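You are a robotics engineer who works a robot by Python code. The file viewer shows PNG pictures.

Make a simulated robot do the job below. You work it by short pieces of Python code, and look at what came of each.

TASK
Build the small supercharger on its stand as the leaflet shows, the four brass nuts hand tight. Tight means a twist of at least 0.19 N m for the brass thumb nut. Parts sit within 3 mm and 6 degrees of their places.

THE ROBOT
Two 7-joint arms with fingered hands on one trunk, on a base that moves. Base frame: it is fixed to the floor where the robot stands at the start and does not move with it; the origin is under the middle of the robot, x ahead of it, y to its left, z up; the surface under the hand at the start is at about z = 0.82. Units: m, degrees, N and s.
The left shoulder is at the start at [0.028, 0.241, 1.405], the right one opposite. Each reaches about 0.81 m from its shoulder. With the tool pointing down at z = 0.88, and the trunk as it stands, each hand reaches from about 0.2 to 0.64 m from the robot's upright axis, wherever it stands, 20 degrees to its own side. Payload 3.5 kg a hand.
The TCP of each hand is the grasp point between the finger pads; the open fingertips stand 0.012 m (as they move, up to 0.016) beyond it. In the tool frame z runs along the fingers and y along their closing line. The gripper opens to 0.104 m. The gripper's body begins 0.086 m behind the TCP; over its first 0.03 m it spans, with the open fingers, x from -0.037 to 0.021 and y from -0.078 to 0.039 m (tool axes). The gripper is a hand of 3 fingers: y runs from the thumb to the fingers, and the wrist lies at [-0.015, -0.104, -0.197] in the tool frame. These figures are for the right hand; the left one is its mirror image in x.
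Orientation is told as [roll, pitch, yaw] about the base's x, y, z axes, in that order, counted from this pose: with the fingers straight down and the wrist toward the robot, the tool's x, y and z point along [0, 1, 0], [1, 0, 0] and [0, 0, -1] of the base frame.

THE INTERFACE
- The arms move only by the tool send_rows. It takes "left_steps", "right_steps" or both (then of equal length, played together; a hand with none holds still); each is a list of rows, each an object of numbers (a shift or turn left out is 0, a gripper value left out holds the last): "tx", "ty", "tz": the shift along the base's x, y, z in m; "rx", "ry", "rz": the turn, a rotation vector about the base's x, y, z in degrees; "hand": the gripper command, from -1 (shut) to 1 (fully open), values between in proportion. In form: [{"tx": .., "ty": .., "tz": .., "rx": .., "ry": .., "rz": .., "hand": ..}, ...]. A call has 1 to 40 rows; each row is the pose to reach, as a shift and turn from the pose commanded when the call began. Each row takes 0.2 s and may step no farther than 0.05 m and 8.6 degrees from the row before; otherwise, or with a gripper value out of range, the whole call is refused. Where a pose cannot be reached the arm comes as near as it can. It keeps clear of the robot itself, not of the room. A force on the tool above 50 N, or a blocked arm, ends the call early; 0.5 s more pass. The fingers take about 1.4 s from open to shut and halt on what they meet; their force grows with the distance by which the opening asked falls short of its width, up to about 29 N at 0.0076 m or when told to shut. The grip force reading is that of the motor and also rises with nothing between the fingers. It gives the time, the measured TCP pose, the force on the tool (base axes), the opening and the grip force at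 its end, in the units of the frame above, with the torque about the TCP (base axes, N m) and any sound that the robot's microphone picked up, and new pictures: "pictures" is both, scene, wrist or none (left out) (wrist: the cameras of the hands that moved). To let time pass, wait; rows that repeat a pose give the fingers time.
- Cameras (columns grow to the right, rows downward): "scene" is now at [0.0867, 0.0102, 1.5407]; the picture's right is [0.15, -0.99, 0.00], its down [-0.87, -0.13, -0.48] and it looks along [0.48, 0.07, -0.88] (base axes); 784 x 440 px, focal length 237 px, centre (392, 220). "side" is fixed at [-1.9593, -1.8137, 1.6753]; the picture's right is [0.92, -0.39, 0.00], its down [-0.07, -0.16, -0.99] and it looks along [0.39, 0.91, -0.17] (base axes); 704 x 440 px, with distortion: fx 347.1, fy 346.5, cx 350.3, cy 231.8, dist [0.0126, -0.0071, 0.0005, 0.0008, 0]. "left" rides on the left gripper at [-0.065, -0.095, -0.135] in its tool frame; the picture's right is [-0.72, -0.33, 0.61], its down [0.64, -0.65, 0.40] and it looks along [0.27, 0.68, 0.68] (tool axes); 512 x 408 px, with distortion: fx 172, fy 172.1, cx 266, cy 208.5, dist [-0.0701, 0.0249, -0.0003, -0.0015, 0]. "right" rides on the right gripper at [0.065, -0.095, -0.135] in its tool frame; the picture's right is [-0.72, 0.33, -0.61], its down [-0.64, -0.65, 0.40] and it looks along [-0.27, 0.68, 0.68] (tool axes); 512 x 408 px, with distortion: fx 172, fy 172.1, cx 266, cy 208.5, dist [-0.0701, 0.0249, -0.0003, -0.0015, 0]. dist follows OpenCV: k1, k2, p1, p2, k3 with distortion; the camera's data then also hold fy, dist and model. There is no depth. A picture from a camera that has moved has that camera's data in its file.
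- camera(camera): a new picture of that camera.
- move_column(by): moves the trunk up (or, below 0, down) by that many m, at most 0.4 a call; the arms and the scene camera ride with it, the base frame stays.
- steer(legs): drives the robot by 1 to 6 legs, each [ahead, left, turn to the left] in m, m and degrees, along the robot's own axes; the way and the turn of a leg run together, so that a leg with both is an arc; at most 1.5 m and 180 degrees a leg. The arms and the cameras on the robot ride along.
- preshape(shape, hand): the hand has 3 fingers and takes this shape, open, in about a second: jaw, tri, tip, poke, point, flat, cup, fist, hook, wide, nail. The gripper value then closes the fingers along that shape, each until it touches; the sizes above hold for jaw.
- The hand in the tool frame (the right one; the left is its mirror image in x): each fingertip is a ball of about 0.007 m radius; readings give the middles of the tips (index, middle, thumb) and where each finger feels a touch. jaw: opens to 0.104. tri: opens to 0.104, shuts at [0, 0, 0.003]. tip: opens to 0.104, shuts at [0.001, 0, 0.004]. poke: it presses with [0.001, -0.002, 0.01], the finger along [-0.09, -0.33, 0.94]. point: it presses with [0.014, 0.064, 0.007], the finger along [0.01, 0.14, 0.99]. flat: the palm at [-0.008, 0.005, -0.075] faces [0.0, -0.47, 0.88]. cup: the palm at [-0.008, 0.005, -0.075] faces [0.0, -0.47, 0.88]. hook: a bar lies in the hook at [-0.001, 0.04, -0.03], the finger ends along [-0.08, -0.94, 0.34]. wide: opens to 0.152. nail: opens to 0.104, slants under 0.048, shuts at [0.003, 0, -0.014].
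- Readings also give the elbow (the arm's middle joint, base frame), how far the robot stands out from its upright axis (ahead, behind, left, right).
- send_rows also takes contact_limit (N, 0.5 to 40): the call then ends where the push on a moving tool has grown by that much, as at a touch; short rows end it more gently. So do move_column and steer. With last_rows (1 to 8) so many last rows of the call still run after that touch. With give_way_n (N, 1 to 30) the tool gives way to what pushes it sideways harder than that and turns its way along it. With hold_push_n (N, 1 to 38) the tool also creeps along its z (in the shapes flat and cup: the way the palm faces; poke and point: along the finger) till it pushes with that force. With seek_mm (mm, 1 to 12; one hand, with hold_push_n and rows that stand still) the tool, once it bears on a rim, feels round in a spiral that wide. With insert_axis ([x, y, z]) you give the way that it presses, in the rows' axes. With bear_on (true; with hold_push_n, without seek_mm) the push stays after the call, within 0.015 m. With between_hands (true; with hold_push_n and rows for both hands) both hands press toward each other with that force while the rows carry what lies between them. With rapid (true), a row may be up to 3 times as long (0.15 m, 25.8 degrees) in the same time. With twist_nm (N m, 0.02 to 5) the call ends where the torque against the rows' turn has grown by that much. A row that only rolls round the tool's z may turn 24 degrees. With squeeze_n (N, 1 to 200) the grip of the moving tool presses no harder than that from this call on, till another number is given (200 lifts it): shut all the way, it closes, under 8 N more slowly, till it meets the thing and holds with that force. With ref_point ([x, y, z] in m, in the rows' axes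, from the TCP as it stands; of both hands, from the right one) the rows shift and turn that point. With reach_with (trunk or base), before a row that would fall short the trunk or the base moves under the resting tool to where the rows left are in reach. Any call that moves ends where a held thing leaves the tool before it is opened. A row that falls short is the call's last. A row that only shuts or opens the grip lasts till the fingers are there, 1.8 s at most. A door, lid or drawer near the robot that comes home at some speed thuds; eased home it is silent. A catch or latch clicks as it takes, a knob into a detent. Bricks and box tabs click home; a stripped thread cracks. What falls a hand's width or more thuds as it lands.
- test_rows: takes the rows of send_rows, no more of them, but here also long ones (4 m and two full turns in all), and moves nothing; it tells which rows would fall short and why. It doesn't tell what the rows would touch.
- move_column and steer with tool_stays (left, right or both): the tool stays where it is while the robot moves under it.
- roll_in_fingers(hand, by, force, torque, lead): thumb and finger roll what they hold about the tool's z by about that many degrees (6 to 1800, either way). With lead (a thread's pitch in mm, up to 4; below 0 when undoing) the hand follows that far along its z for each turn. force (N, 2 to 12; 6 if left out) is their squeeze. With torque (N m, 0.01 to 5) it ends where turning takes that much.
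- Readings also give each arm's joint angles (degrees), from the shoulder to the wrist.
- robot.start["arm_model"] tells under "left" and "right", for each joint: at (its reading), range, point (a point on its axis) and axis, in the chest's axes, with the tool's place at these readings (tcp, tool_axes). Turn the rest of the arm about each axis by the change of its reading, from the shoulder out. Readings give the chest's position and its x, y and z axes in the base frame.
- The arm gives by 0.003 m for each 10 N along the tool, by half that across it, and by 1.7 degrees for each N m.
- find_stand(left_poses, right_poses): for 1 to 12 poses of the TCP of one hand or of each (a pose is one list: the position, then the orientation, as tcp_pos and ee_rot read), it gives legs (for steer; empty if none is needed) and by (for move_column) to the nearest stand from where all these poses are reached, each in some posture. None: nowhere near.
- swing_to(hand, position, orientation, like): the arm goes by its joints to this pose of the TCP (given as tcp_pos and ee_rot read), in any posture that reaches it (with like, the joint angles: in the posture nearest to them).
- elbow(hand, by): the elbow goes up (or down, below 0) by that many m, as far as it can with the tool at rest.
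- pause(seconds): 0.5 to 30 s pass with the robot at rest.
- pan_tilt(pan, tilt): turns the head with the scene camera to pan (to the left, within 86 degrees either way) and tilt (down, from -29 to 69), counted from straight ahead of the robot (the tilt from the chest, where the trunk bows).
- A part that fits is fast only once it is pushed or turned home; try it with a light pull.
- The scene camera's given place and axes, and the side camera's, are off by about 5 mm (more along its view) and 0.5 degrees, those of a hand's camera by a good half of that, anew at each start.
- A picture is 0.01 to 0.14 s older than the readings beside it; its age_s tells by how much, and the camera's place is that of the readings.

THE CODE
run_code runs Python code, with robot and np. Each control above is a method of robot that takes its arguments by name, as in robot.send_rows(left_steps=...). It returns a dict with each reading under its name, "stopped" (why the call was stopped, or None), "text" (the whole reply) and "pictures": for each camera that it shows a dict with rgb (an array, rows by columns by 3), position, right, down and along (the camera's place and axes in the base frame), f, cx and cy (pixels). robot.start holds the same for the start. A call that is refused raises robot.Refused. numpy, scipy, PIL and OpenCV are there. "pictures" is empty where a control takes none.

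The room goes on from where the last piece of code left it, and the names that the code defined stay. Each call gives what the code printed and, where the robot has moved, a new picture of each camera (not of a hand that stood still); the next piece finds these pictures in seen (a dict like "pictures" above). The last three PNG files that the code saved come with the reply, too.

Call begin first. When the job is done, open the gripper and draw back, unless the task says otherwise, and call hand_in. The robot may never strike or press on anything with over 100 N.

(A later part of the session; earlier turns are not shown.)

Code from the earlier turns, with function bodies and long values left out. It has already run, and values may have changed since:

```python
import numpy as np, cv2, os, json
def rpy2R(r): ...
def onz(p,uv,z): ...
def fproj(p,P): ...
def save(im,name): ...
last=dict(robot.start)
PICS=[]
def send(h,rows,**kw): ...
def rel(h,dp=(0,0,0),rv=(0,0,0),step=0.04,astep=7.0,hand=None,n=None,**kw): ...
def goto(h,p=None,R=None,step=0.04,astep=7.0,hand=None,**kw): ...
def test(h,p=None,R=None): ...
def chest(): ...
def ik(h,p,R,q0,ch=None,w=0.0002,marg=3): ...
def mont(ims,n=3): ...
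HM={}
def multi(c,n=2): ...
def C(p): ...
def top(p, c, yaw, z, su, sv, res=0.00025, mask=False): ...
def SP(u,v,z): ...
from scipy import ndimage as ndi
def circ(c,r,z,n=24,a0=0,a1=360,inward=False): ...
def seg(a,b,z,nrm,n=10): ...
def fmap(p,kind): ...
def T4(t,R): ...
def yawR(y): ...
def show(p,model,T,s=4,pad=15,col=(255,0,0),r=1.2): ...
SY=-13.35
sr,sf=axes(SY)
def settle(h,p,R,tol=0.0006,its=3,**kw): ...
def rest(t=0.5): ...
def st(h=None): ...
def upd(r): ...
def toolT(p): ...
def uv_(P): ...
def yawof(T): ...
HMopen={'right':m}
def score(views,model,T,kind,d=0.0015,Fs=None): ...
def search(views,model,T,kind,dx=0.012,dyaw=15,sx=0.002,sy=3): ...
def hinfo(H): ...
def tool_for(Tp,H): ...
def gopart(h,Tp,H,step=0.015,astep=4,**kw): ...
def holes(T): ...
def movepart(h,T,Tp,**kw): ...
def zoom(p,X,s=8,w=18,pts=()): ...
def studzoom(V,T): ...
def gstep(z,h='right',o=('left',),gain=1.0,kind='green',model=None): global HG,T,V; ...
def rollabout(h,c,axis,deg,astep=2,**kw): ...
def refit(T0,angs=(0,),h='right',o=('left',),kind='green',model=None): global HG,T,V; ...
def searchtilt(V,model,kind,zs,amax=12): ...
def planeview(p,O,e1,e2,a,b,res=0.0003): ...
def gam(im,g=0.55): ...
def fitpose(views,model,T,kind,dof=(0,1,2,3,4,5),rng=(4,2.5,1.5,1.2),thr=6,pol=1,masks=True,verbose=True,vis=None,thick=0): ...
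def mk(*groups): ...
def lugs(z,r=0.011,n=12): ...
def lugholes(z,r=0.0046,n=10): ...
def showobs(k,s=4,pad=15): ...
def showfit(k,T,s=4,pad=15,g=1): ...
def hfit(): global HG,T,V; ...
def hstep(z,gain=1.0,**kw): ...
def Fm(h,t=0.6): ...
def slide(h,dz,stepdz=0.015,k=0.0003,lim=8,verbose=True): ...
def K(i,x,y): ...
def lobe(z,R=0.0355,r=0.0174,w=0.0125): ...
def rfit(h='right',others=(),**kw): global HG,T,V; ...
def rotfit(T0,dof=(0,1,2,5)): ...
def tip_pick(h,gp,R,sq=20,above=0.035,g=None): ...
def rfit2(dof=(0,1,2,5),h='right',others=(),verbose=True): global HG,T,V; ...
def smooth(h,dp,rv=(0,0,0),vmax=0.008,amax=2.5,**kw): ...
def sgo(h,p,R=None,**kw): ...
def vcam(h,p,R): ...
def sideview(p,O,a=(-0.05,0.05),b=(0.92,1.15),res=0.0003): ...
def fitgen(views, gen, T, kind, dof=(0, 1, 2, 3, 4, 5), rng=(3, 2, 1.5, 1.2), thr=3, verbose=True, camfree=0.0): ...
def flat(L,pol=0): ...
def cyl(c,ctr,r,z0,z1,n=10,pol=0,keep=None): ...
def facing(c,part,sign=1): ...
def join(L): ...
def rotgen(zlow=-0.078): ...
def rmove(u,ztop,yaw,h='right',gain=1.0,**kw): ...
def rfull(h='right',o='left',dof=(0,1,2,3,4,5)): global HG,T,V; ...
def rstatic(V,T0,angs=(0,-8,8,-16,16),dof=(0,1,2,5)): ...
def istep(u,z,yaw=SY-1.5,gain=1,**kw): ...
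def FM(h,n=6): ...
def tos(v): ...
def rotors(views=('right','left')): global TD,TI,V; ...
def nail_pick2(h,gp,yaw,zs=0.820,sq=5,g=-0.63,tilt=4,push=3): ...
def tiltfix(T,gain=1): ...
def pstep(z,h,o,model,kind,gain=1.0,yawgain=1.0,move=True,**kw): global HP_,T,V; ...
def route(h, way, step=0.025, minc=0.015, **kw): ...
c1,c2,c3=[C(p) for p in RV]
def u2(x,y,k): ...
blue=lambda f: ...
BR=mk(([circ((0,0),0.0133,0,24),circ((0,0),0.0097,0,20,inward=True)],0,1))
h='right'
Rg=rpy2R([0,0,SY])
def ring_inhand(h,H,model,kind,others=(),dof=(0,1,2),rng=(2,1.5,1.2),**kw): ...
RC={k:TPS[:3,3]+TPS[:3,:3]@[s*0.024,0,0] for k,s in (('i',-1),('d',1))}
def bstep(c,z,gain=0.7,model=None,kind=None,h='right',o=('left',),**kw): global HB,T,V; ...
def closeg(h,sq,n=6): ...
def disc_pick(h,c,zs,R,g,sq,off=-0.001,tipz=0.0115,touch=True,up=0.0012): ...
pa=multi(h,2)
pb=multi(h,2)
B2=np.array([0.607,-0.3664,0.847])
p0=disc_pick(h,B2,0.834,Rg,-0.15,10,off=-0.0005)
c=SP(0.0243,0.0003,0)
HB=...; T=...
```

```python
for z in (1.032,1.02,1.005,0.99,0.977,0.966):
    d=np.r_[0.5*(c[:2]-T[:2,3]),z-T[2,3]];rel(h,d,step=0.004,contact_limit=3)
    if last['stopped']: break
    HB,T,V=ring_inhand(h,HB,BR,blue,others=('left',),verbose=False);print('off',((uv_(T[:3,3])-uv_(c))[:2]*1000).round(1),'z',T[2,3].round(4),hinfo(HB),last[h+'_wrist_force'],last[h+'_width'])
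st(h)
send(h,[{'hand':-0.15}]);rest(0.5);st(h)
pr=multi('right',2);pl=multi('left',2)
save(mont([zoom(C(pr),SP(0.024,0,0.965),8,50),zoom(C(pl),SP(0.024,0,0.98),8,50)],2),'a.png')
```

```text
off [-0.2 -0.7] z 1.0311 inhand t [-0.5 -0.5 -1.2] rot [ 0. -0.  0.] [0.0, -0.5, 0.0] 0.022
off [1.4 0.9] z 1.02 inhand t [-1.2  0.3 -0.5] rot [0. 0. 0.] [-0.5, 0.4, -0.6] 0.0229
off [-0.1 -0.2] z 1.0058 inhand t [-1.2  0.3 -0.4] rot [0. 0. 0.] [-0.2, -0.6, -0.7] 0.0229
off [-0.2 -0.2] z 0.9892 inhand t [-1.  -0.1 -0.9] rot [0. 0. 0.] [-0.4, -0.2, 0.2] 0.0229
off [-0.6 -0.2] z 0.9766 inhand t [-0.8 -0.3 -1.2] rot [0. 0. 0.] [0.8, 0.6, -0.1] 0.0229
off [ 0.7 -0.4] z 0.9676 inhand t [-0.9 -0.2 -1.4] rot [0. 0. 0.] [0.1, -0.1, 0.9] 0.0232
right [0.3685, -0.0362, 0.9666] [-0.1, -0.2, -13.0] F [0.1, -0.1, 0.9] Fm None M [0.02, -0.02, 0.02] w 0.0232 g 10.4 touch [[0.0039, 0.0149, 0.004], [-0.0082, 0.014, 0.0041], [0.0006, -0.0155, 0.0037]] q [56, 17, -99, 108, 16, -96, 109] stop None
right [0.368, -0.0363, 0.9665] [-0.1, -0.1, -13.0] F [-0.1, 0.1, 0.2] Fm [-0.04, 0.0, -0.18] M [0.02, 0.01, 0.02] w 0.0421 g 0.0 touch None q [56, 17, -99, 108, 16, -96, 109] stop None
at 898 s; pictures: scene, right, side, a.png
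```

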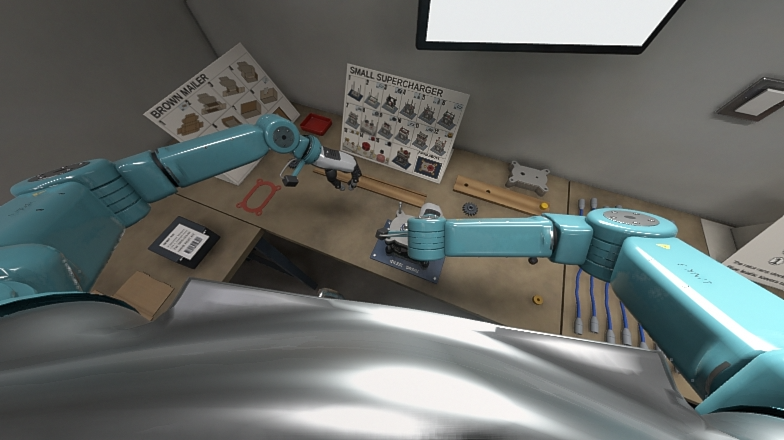

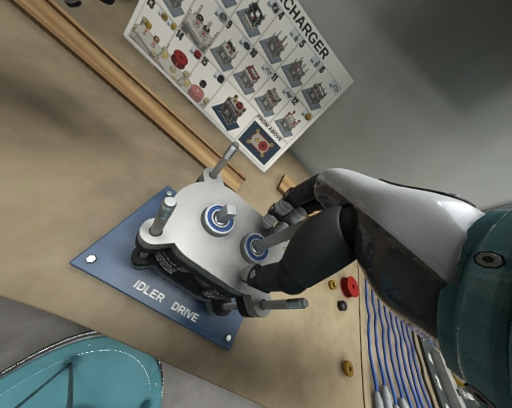

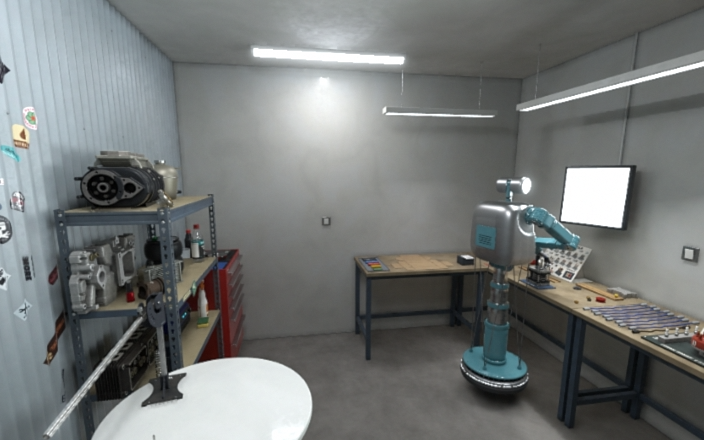

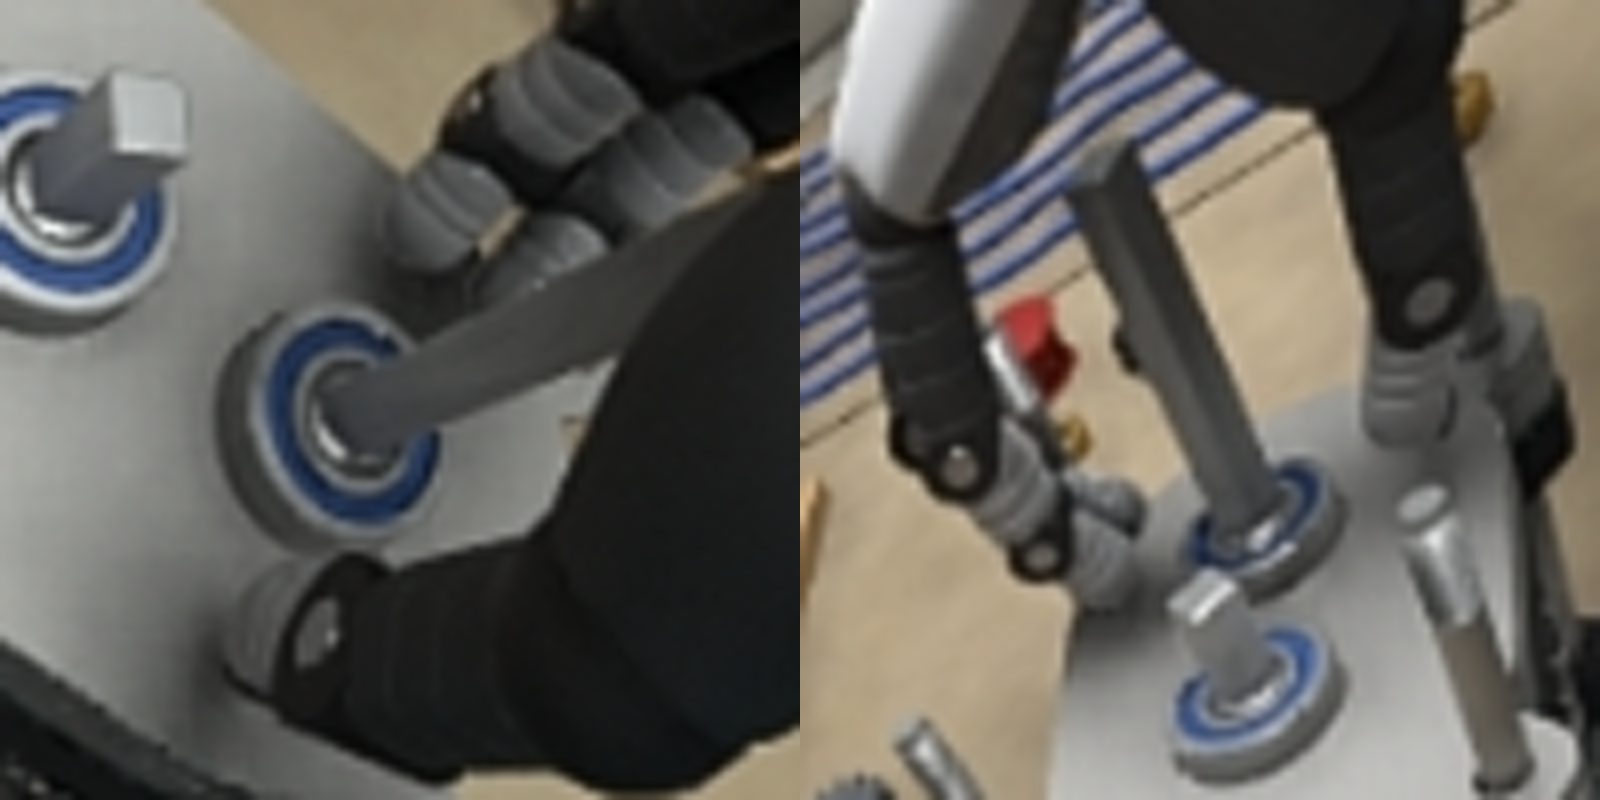

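```python
rel(h,[0,0,0.085],step=0.012,contact_limit=5)
route(h,[(SP(0.09,0.05,1.06),[0,10,-10])],minc=0.0)
pr=multi('right',3);pl=multi('left',3)
for k in 'id': T=fitpose([C(pr),C(pl)],BR,T4(np.r_[RC[k][:2],0.954],np.eye(3)),blue,dof=(0,1,2,3,4),rng=(2,1.5,1.2))
GA=onz(c1,np.array([u2(210,305,0)]),0.831);print(GA)
gv=[p for p in PICS[-80:] if p.get('h')=='right']
def inview(p,X,m=25):
    uv=fproj(C(p),np.array([X]))[0];return m<uv[0]<512-m and m<uv[1]<408-m and HM['right'][int(uv[1]),int(uv[0])]==0
gv=[(np.linalg.norm(C(p)['position']-GA),p) for p in gv if inview(p,GA)];gv.sort(key=lambda x:x[0])
print([(round(d,3),(C(p)['position']-GA).round(2)) for d,p in gv[:6]])
save(mont([top(C(p),GA,SY,0.831,0.035,0.035,0.00012) for d,p in gv[:3]],3),'a.png')
```

```text
worst (0.048, 'drive', 1, array([ 0.385, -0.074,  1.056]))
pos [0.3796 0.0109 0.9542] yaw 90.00 tilt(x,y) -0.49 -0.45 uv [-24.    0.4] n [44, 37] mad 0.12 sd [0.03 0.04 0.07 0.42 0.48]
pos [ 0.3686 -0.0355  0.9541] yaw 89.99 tilt(x,y) 0.09 -0.69 uv [23.7  0.4] n [33, 35] mad 0.11 sd [0.03 0.04 0.07 0.46 0.48]
[ 0.5475 -0.2     0.831 ]
[(np.float64(0.149), array([-0.01, -0.04,  0.14])), (np.float64(0.151), array([-0.01, -0.04,  0.15])), (np.float64(0.153), array([-0.01, -0.04,  0.15])), (np.float64(0.157), array([-0.01, -0.04,  0.15])), (np.float64(0.163), array([-0.01, -0.04,  0.16])), (np.float64(0.171), array([-0.01, -0.04,  0.17]))]
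at 903 s; pictures: scene, right, side, a.png
```

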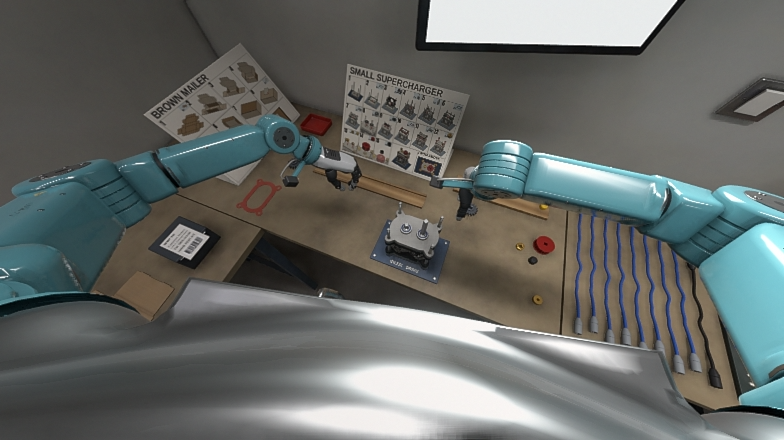

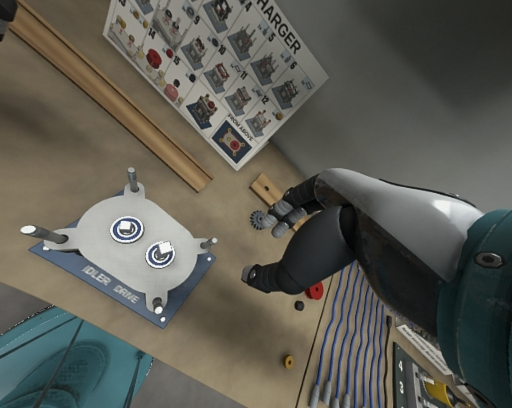

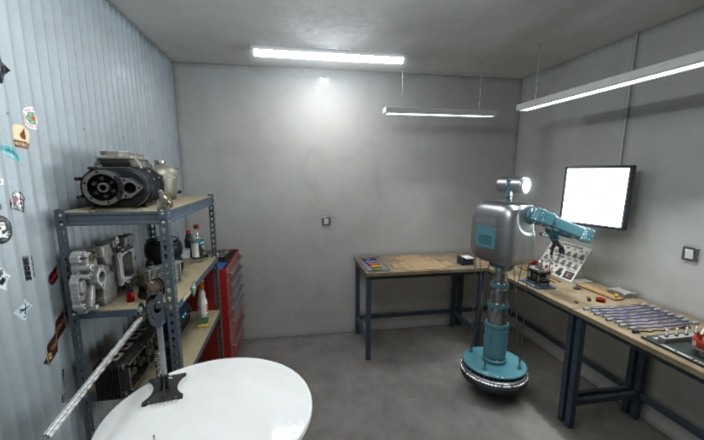

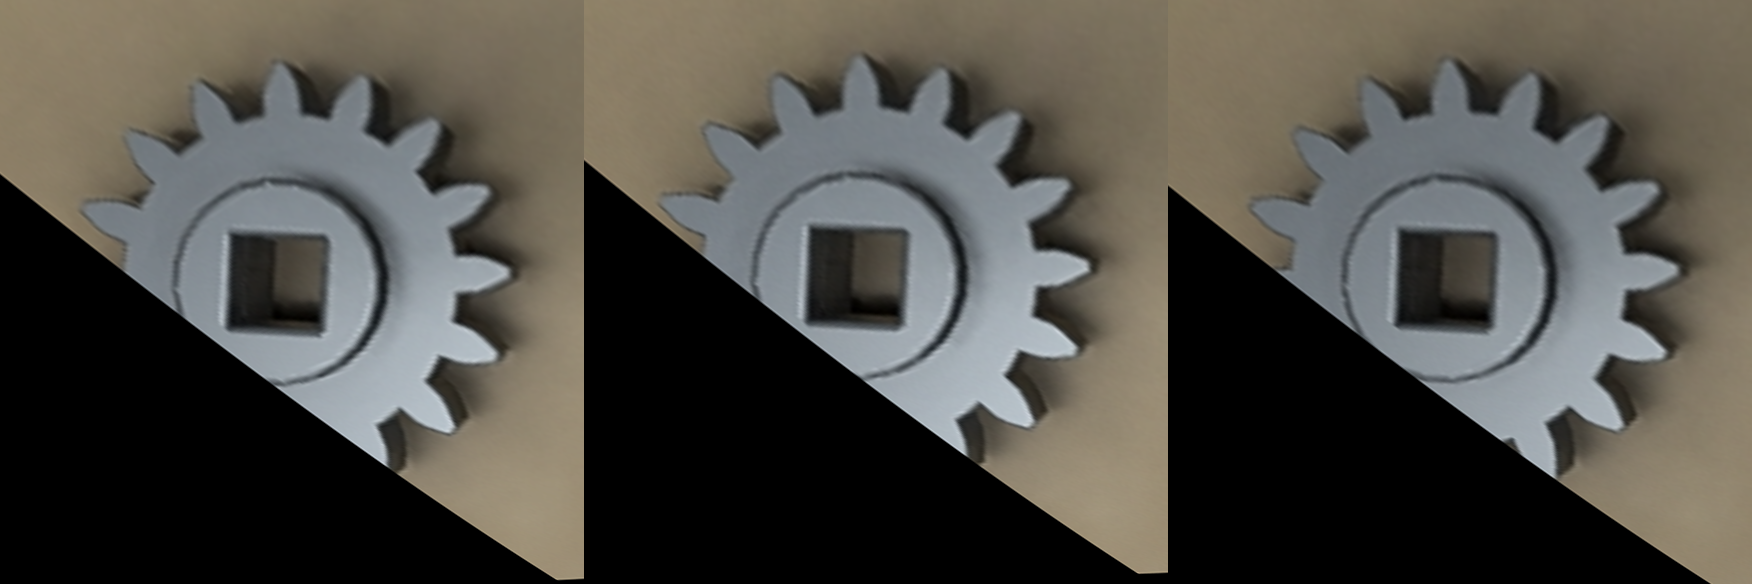

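```python
def square(a,z=0,n=6,inward=False,m=0.65):
    s=-1 if inward else 1
    return [seg((a,-a*m),(a,a*m),z,(s,0),n),seg((-a,-a*m),(-a,a*m),z,(-s,0),n),seg((-a*m,a),(a*m,a),z,(0,s),n),seg((-a*m,-a),(a*m,-a),z,(0,-s),n)]
SQ=mk((square(0.0044),0,1))
white=lambda f:f.min(2)*0.6
def sqfit(V,u,z,a0=None):
    best=None;Fs=[fmap(v,white) for v in V]
    for a in (np.arange(-45,45,5) if a0 is None else a0+np.arange(-10,11,5)):
        T=search(V,SQ,T4(SP(u,0,z),yawR(SY+a)),white,dx=0.0015,dyaw=0,sx=0.0005);s=sum(score([v],SQ,T,white,d=0.0008,Fs=[F]) for v,F in zip(V,Fs))+0
        P=SQ[0]@T[:3,:3].T+T[:3,3];N=SQ[1]@T[:3,:3].T;s=0
        for v,F in zip(V,Fs):
            A=fproj(v,P-N*0.0007);B=fproj(v,P+N*0.0007);s+=(ndi.map_coordinates(F,[A[:,1],A[:,0]],order=1)-ndi.map_coordinates(F,[B[:,1],B[:,0]],order=1)).mean()
        if best is None or s>best[0]: best=(s,T)
    T=fitpose(V,SQ,best[1],white,dof=(0,1,5),rng=(1.2,1.0),thr=3,verbose=False);return T
def shafts(p):
    V=[C(p)];Ti=sqfit(V,-0.024,0.975);Td=sqfit(V,0.024,1.026)
    print('idler',round(yawof(Ti)-SY,1),(uv_(Ti[:3,3])[:2]*1000).round(1),'drive',round(yawof(Td)-SY,1),(uv_(Td[:3,3])[:2]*1000).round(1))
    return Ti,Td,mont([top(V[0],SP(u,0,0),SY,z,0.012,0.012,0.00006) for u,z in((-0.024,0.975),(0.024,1.026))],2)
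Ti,Td,im=shafts(pr);save(im,'a.png')
gv2=[p for p in PICS if p.get('h')=='right' and inview(p,GA) and C(p)['position'][2]<1.0]
gv2.sort(key=lambda p:(C(p)['position'][2]-GA[2])/np.linalg.norm((C(p)['position']-GA)[:2]))
print([(C(p)['position']-GA).round(2) for p in gv2[:8]])
gv3=[p for p in gv2 if np.linalg.norm(C(p)['position']-GA)<0.24]
save(mont([sideview(C(p),GA,(-0.035,0.035),(0.79,0.865),0.00012) for p in gv3[:3]],3),'b.png')
```

```text
idler 38.3 [-24.    0.3] drive -32.6 [23.9  0.3]
[array([-0.34,  0.06,  0.13]), array([-0.34,  0.06,  0.13]), array([-0.34,  0.06,  0.13]), array([-0.31,  0.22,  0.16]), array([-0.33,  0.04,  0.14]), array([-0.34,  0.06,  0.15]), array([-0.34,  0.06,  0.15]), array([-0.34,  0.06,  0.15])]
at 903 s; pictures: a.png, b.png
```

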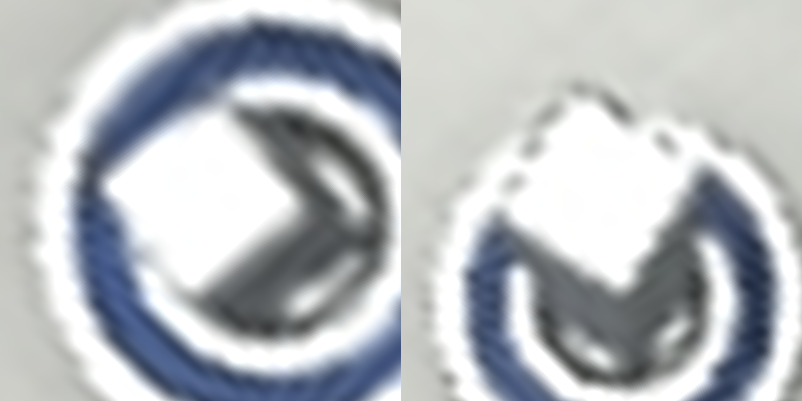

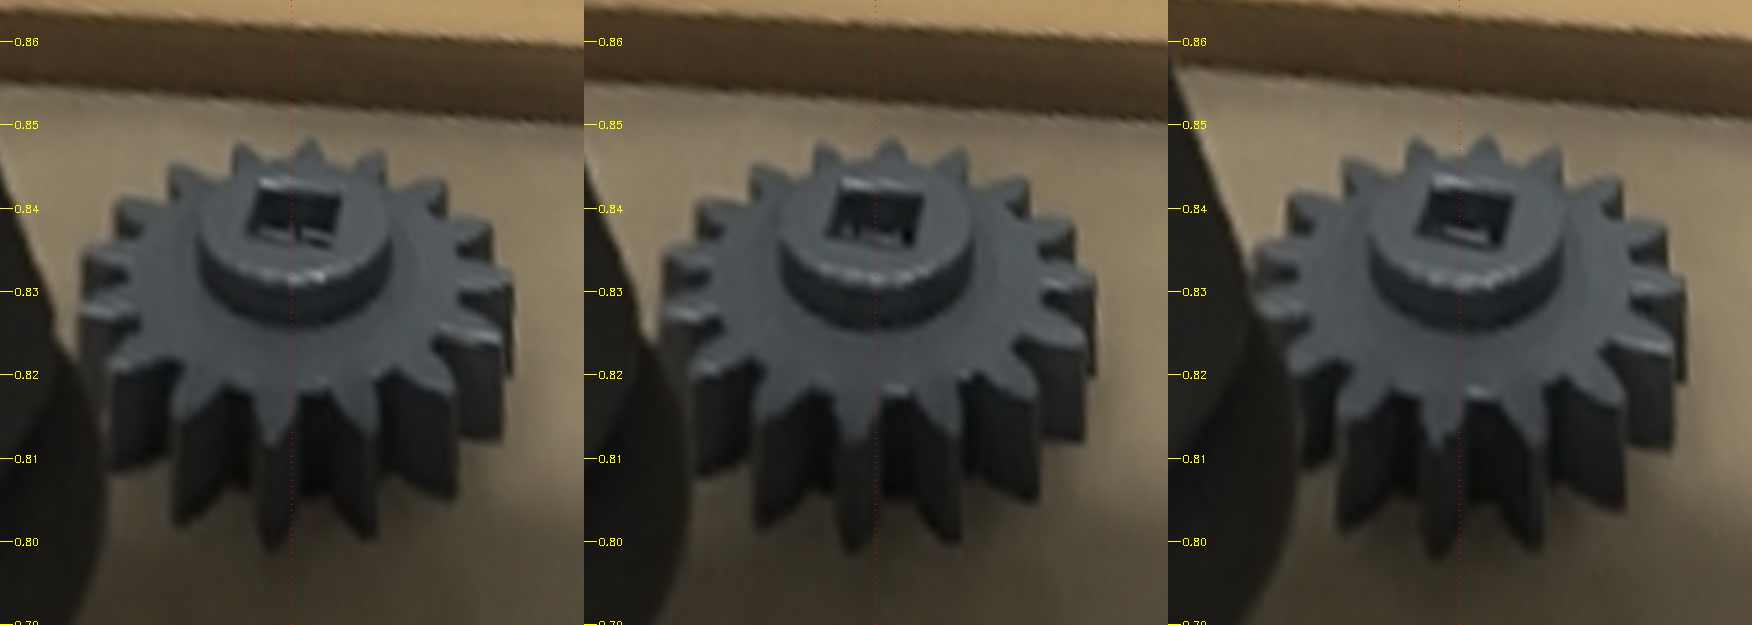

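```python
upd(robot.preshape(shape='tip',hand='right'));send(h,[{'hand':-0.55}]);print(last['right_fingertips'],last['right_width'])
DS=SP(0.024,0.0003,1.026)
y0=SY-33+90;R_=rpy2R([0,0,y0]);gp=DS+[0,0,-0.004]-R_@[0.001,0,0]
print(test(h,gp,R_)[:200]);print(test(h,gp,[0,0,y0+40])[:200])
route(h,[(SP(0.06,0.03,1.06),R_)],minc=0.0)
pa=tip_pick(h,gp,R_,sq=8,above=0.025)
pb=multi(h,2);pl=multi('left',2)
save(mont([zoom(C(pa),DS,10,35),zoom(C(pb),DS,10,35)],2),'a.png')
```

```text
[[0.0009, 0.0159, 0.0034], [-0.0093, -0.0042, -0.0474], [0.0005, -0.0174, 0.0032]] 0.022
every row is in reach
right fingertips at the last pose, as now bent (base frame): [[0.381, -0.023, 1.018], [0.373, -0.045, 1.07], [0.356, -0.048, 1.019]]
every row is in reach
right fingertips at the last pose, as now bent (base frame): [[0.37, -0.019, 1.018], [0.378, -0.041, 1.07], [0.367, -0.054, 1.019]]
worst (0.056, 'drive', 0, array([ 0.389, -0.078,  1.06 ]))
settle [ 0.0001 -0.0005 -0.    ]
right [0.3701, -0.0335, 1.0288] [0.0, -0.5, 43.7] F [1.8, 2.4, 7.4] Fm [0.34, 0.42, 3.76] M [-0.43, 0.2, -0.03] w 0.0004 g 8.1 touch [[0.0014, 0.0006, 0.0039], None, [0.0002, -0.0094, 0.0037]] q [64, 35, -94, 120, 32, -58, 53] stop None
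[[0.0016, 0.003, 0.0038], [-0.0086, -0.0022, -0.0512], [0.0007, -0.012, 0.0032]]
at 915 s; pictures: scene, right, side, a.png
```

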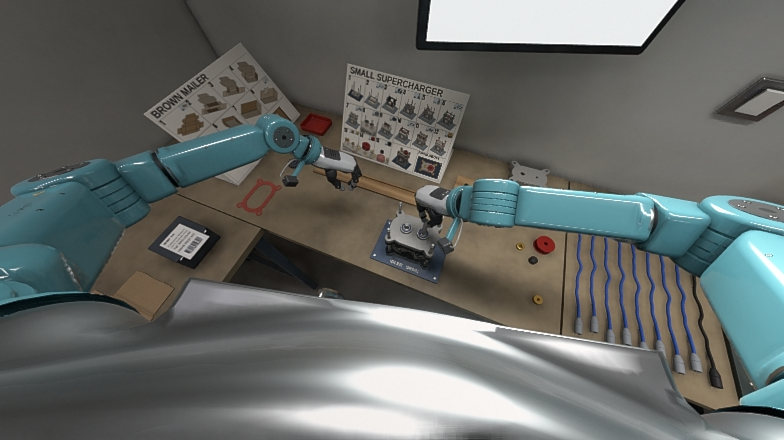

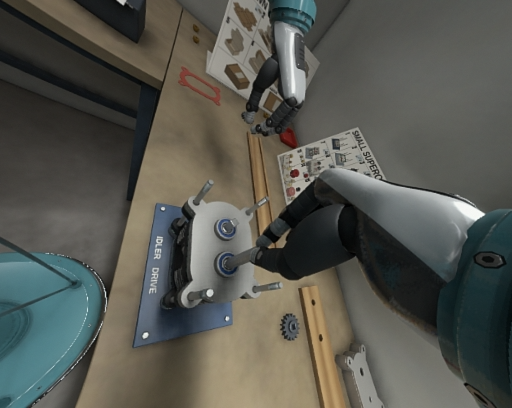

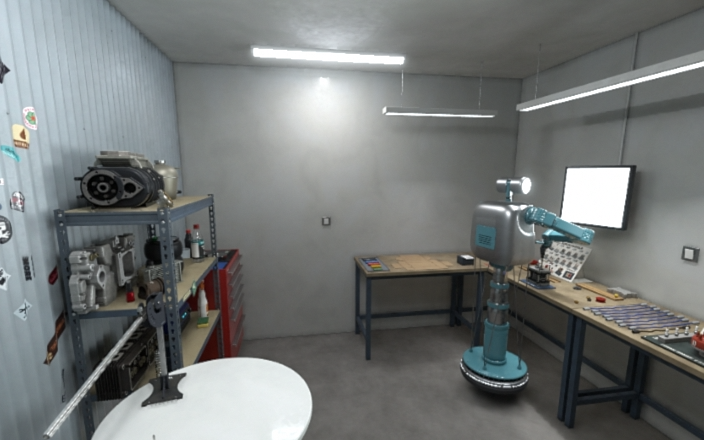

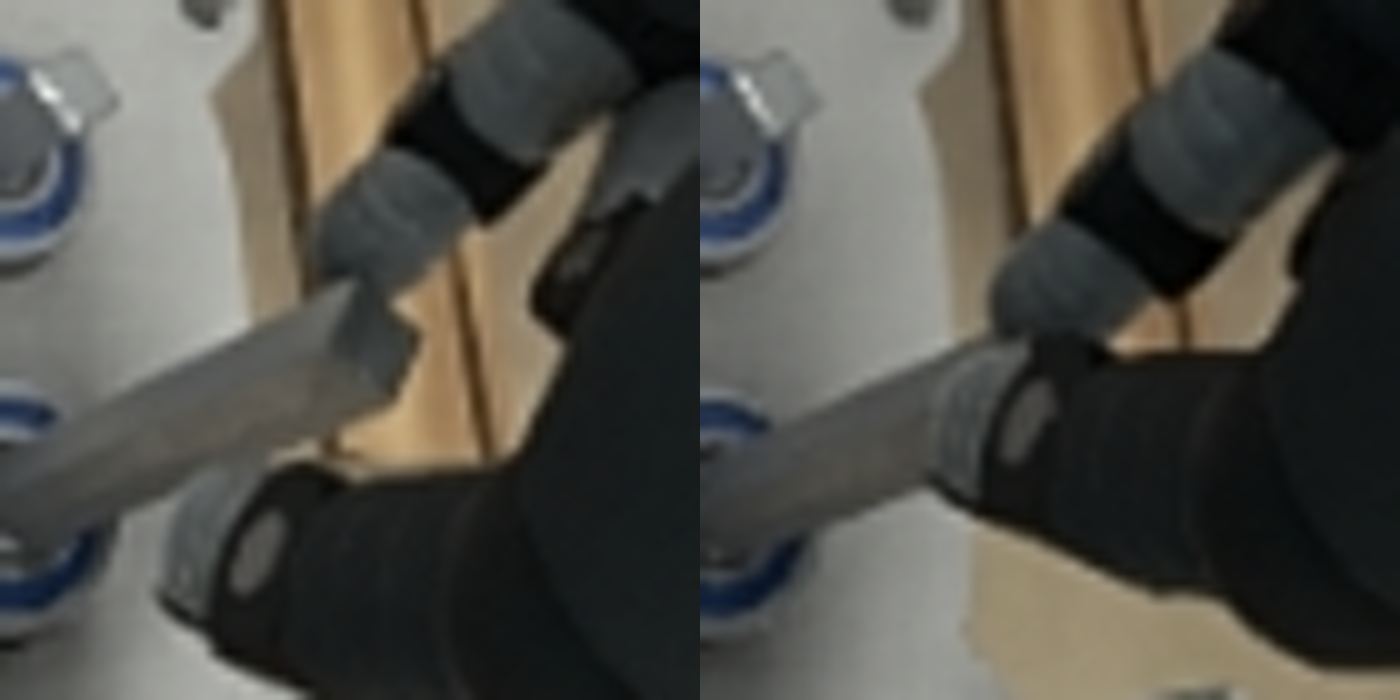

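```python
for i in range(3):
    rest(0.5);st(h);print(last['right_fingertips'],last['chest position'])
pl=multi('left',2);pb=multi(h,2)
save(mont([gam(zoom(C(pl),DS,10,45),0.6),gam(zoom(C(pb),DS,10,45),0.6)],2),'a.png')
```

```text
right [0.3696, -0.0358, 1.0268] [0.0, -0.4, 43.7] F [0.9, 0.7, 4.4] Fm [0.32, 1.19, 14.7] M [-0.11, 0.06, -0.03] w 0.0016 g 7.6 touch None q [64, 35, -94, 119, 32, -58, 53] stop None
[[0.002, 0.0035, 0.0041], [-0.0088, -0.0017, -0.0549], [0.0013, -0.0106, 0.0029]] [0.0095, 0.0005, 1.389]
right [0.3705, -0.0338, 1.0284] [0.0, -0.5, 43.7] F [1.5, 3.0, 5.4] Fm [0.42, 0.44, 13.56] M [-0.37, 0.2, -0.02] w 0.0003 g 8.5 touch [[0.0023, 0.001, 0.0045], None, [0.0, -0.0084, 0.0031]] q [64, 36, -94, 120, 32, -58, 53] stop None
[[0.0017, 0.0032, 0.0048], [-0.008, -0.0017, -0.0582], [0.0, -0.0104, 0.0026]] [0.0093, 0.0006, 1.3891]
right [0.3704, -0.0349, 1.027] [-0.1, -0.2, 43.7] F [-0.4, 1.2, 17.1] Fm [1.04, 1.21, 10.04] M [0.34, -0.06, -0.02] w 0.0002 g 8.0 touch [[0.002, 0.0015, 0.0038], None, [-0.0001, -0.0077, 0.0027]] q [64, 35, -94, 119, 32, -58, 53] stop None
[[0.0017, 0.0032, 0.0048], [-0.008, -0.0017, -0.0582], [0.0, -0.0104, 0.0026]] [0.0093, 0.0006, 1.3891]
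at 916 s; pictures: scene, side, a.png
```

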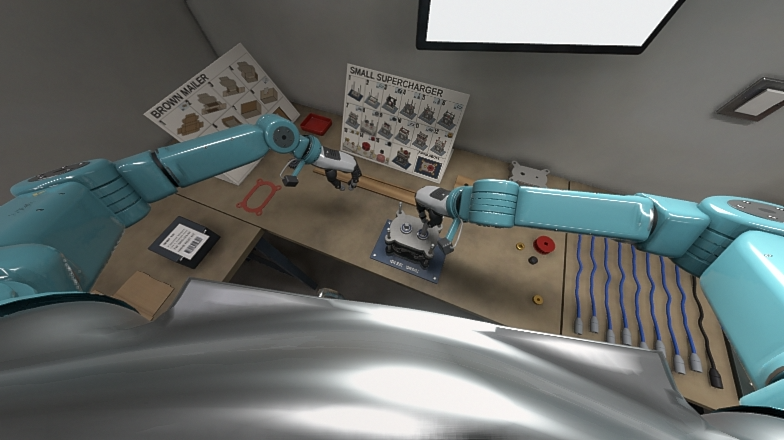

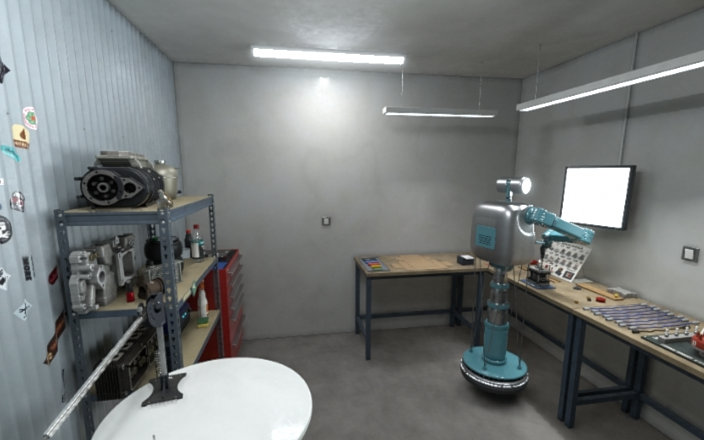

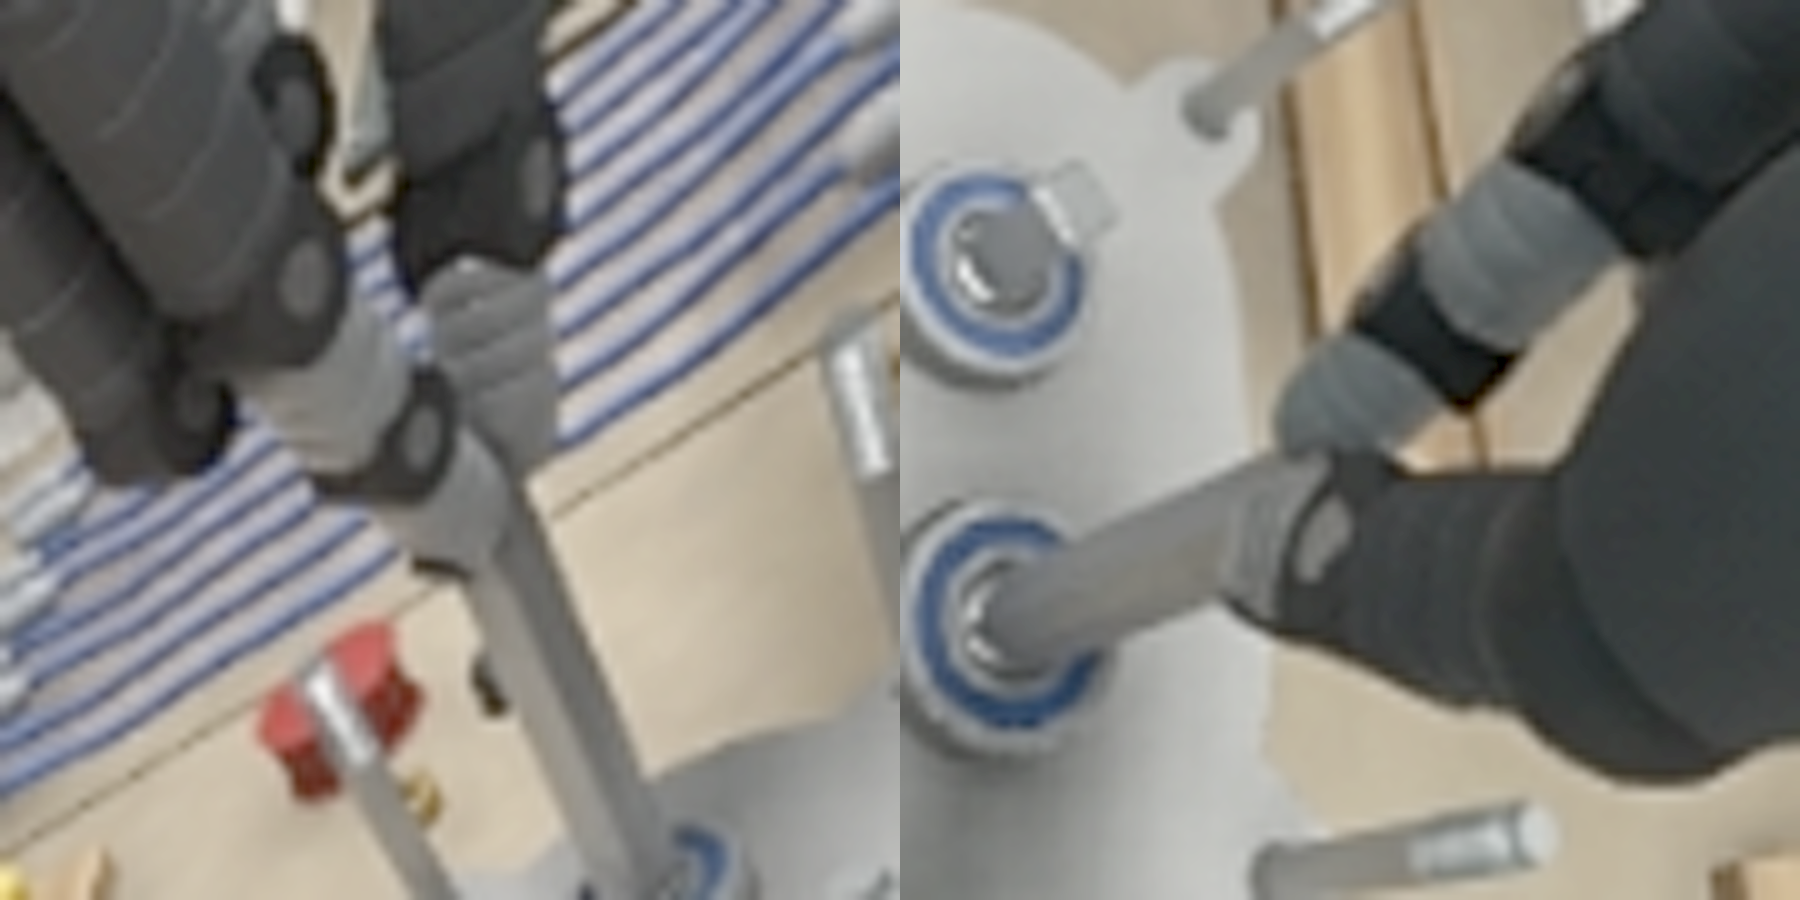

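```python
send(h,[{'hand':-0.5,'tz':0.003}]);st(h)
rel(h,[0,0,0.03],step=0.01)
route(h,[(SP(0.09,0.05,1.06),[0,10,-10])],minc=0.0)
pr=multi('right',3);Ti,Td,im=shafts(pr);save(im,'a.png')
upd(robot.preshape(shape='jaw',hand='right'))
route(h,[(SP(0.2,0.17,1.0),Rg)])
upd(robot.move_column(by=-0.08,tool_stays='both'))
GV=[]
for d in ([0.04,-0.08,0.05],[0.0,-0.02,0.045]):
    route(h,[(GA+d,Rg)]);p=multi(h,3);p['mask']=HMopen[h];GV.append(p)
def teeth(z,n=16,ph=5.6):
    L=[]
    for k in range(n):
        a=np.radians(ph+k*360/n);e=np.array([np.cos(a),np.sin(a)]);t=np.array([-e[1],e[0]])
        for s in(1,-1):
            for r,w,sl in((0.0212,0.0023,0.0),(0.0235,0.0020,0.3),(0.0252,0.0013,0.5)):
                P=r*e+s*w*t;N=s*t+sl*e;N/=np.linalg.norm(N);L.append((np.r_[P,z][None],np.r_[N,0][None]))
    return L
save(mont([top(C(p),GA,SY,0.832,0.035,0.035,0.0001) for p in GV],2),'b.png')
```

```text
right [0.3683, -0.0366, 1.0252] [0.2, 0.2, 43.5] F [-0.1, 0.1, -0.2] Fm None M [0.02, 0.02, -0.03] w 0.016 g 0.2 touch None q [64, 36, -95, 119, 32, -58, 52] stop None
worst (0.04, 'drive', 0, array([ 0.375, -0.048,  1.055]))
idler 37.0 [-24.1   0.1] drive -32.8 [23.7  0.1]
worst (0.077, 'studs', 1, array([ 0.419, -0.139,  1.049]))
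worst (0.114, 'studs', 9, array([ 0.55 , -0.267,  0.928]))
goto err [ 0.0029 -0.0006 -0.0008] [ 0.1  0.1 -0. ]
worst (0.06, 'studs', 9, array([ 0.547, -0.22 ,  0.876]))
at 936 s; pictures: scene, right, side, a.png, b.png
```

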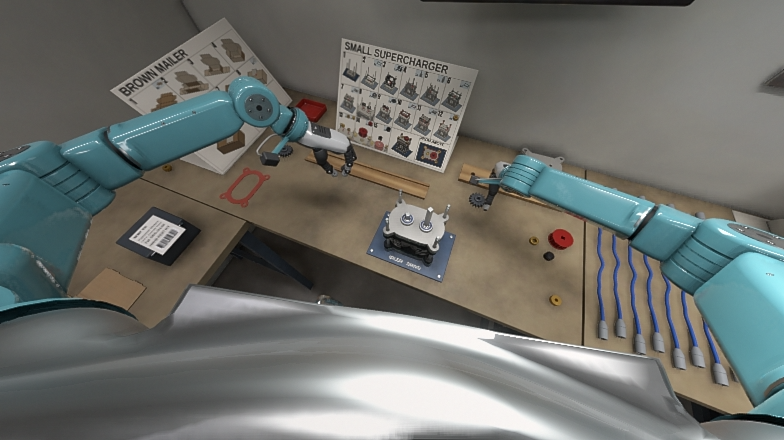

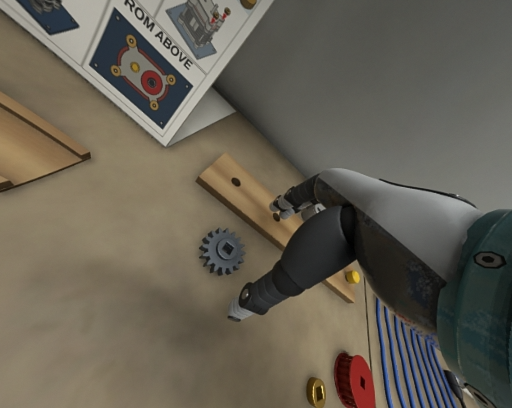

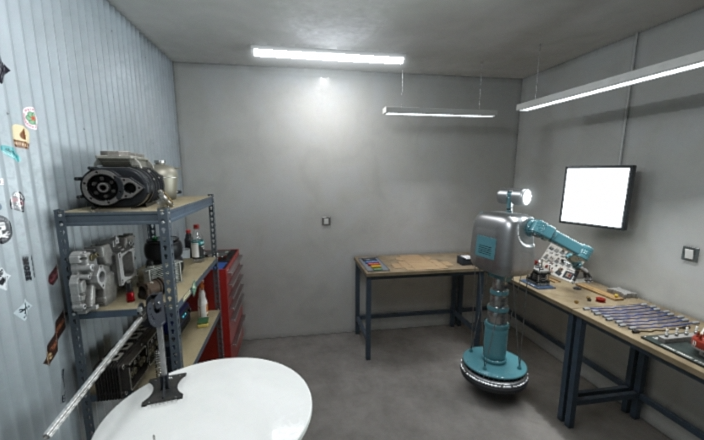

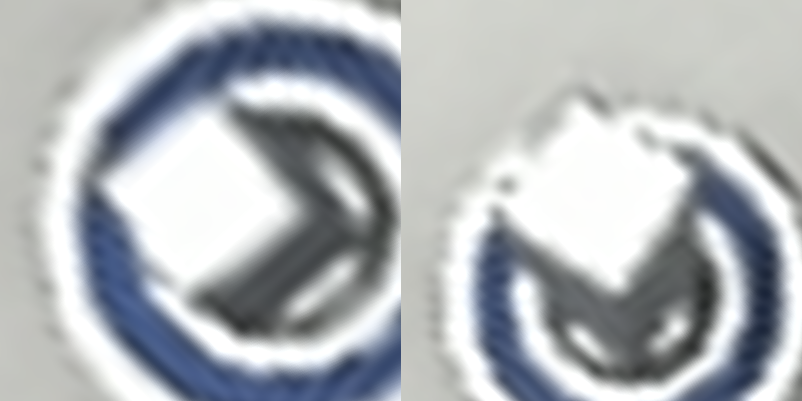

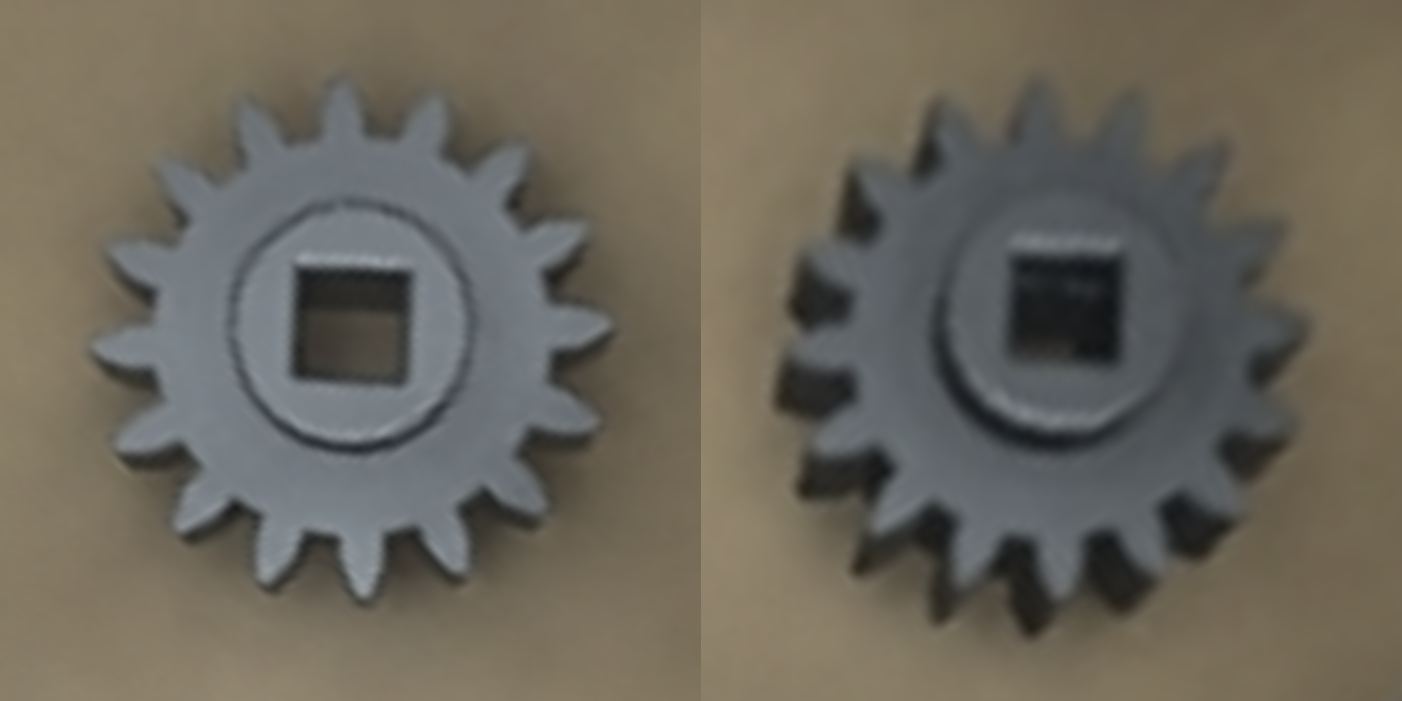

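```python
GEAR=mk((teeth(0),0,1),([circ((0,0),0.0197,0,16,16.85,376.85)],0,1))
bl2=lambda f:(f[...,2]-f[...,0])/(f.sum(2)/3+20)*250
TGA=fitpose([C(p) for p in GV],GEAR,T4(np.r_[GA[:2],0.832]+0.0013*sf,yawR(SY-3)),bl2,dof=(0,1,2,5),rng=(1.5,1.2),thr=3)
TGA=fitpose([C(GV[0])],GEAR,T4(np.r_[GA[:2],0.832]+0.0013*sf,yawR(SY-3)),'gray',dof=(0,1,5),rng=(1.5,1.2),thr=3)
save(mont([show(C(p),GEAR,TGA,s=12,pad=8) for p in GV],2),'a.png')
ch=chest()
for cz in (1.39,1.47,1.55):
  for y in (-52,-30,-8,15):
    c2=(np.r_[ch[0][:2],cz],ch[1]);q,e=ik('right',SP(0.024,0,1.04),[0,0,y],[62,18,-93,118,24,-105,107],ch=c2);print(cz,y,q.round(),round(e,4))
```

```text
pos [ 0.5491 -0.2005  0.8296] yaw -16.32 tilt(x,y) 0.00 0.00 uv [142.6 214.1] n [101, 88] mad 0.33 sd [0.1  0.08 0.33 0.12]
pos [ 0.5487 -0.2005  0.832 ] yaw -16.31 tilt(x,y) 0.00 0.00 uv [142.7 213.7] n [112] mad 0.19 sd [0.03 0.04 0.07]
1.39 -52 [  78.    4. -106.  104.   56. -112.  155.] 0.0
1.39 -30 [  71.   11. -100.  114.   36. -112.  131.] 0.0
1.39 -8 [  64.   20.  -94.  121.   23. -104.  105.] 0.0
1.39 15 [ 68.  28. -98. 125.  23. -84.  87.] 0.0
1.47 -52 [  60.    5. -100.   94.   34. -112.  144.] 0.0
1.47 -30 [  53.   12.  -95.  103.   17. -107.  120.] 0.0
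1.47 -8 [  57.   19. -101.  110.   14.  -93.  107.] 0.0
1.47 15 [  61.   26. -105.  114.   13.  -75.   90.] 0.0
1.55 -52 [  44.    3.  -93.   78.   16. -104.  134.] 0.0
1.55 -30 [  47.    9. -100.   88.   12.  -95.  122.] 0.0
1.55 -8 [  51.   16. -106.   96.    8.  -82.  110.] 0.0
1.55 15 [  55.   22. -110.   99.    5.  -65.   95.] 0.0
at 936 s; pictures: a.png
```

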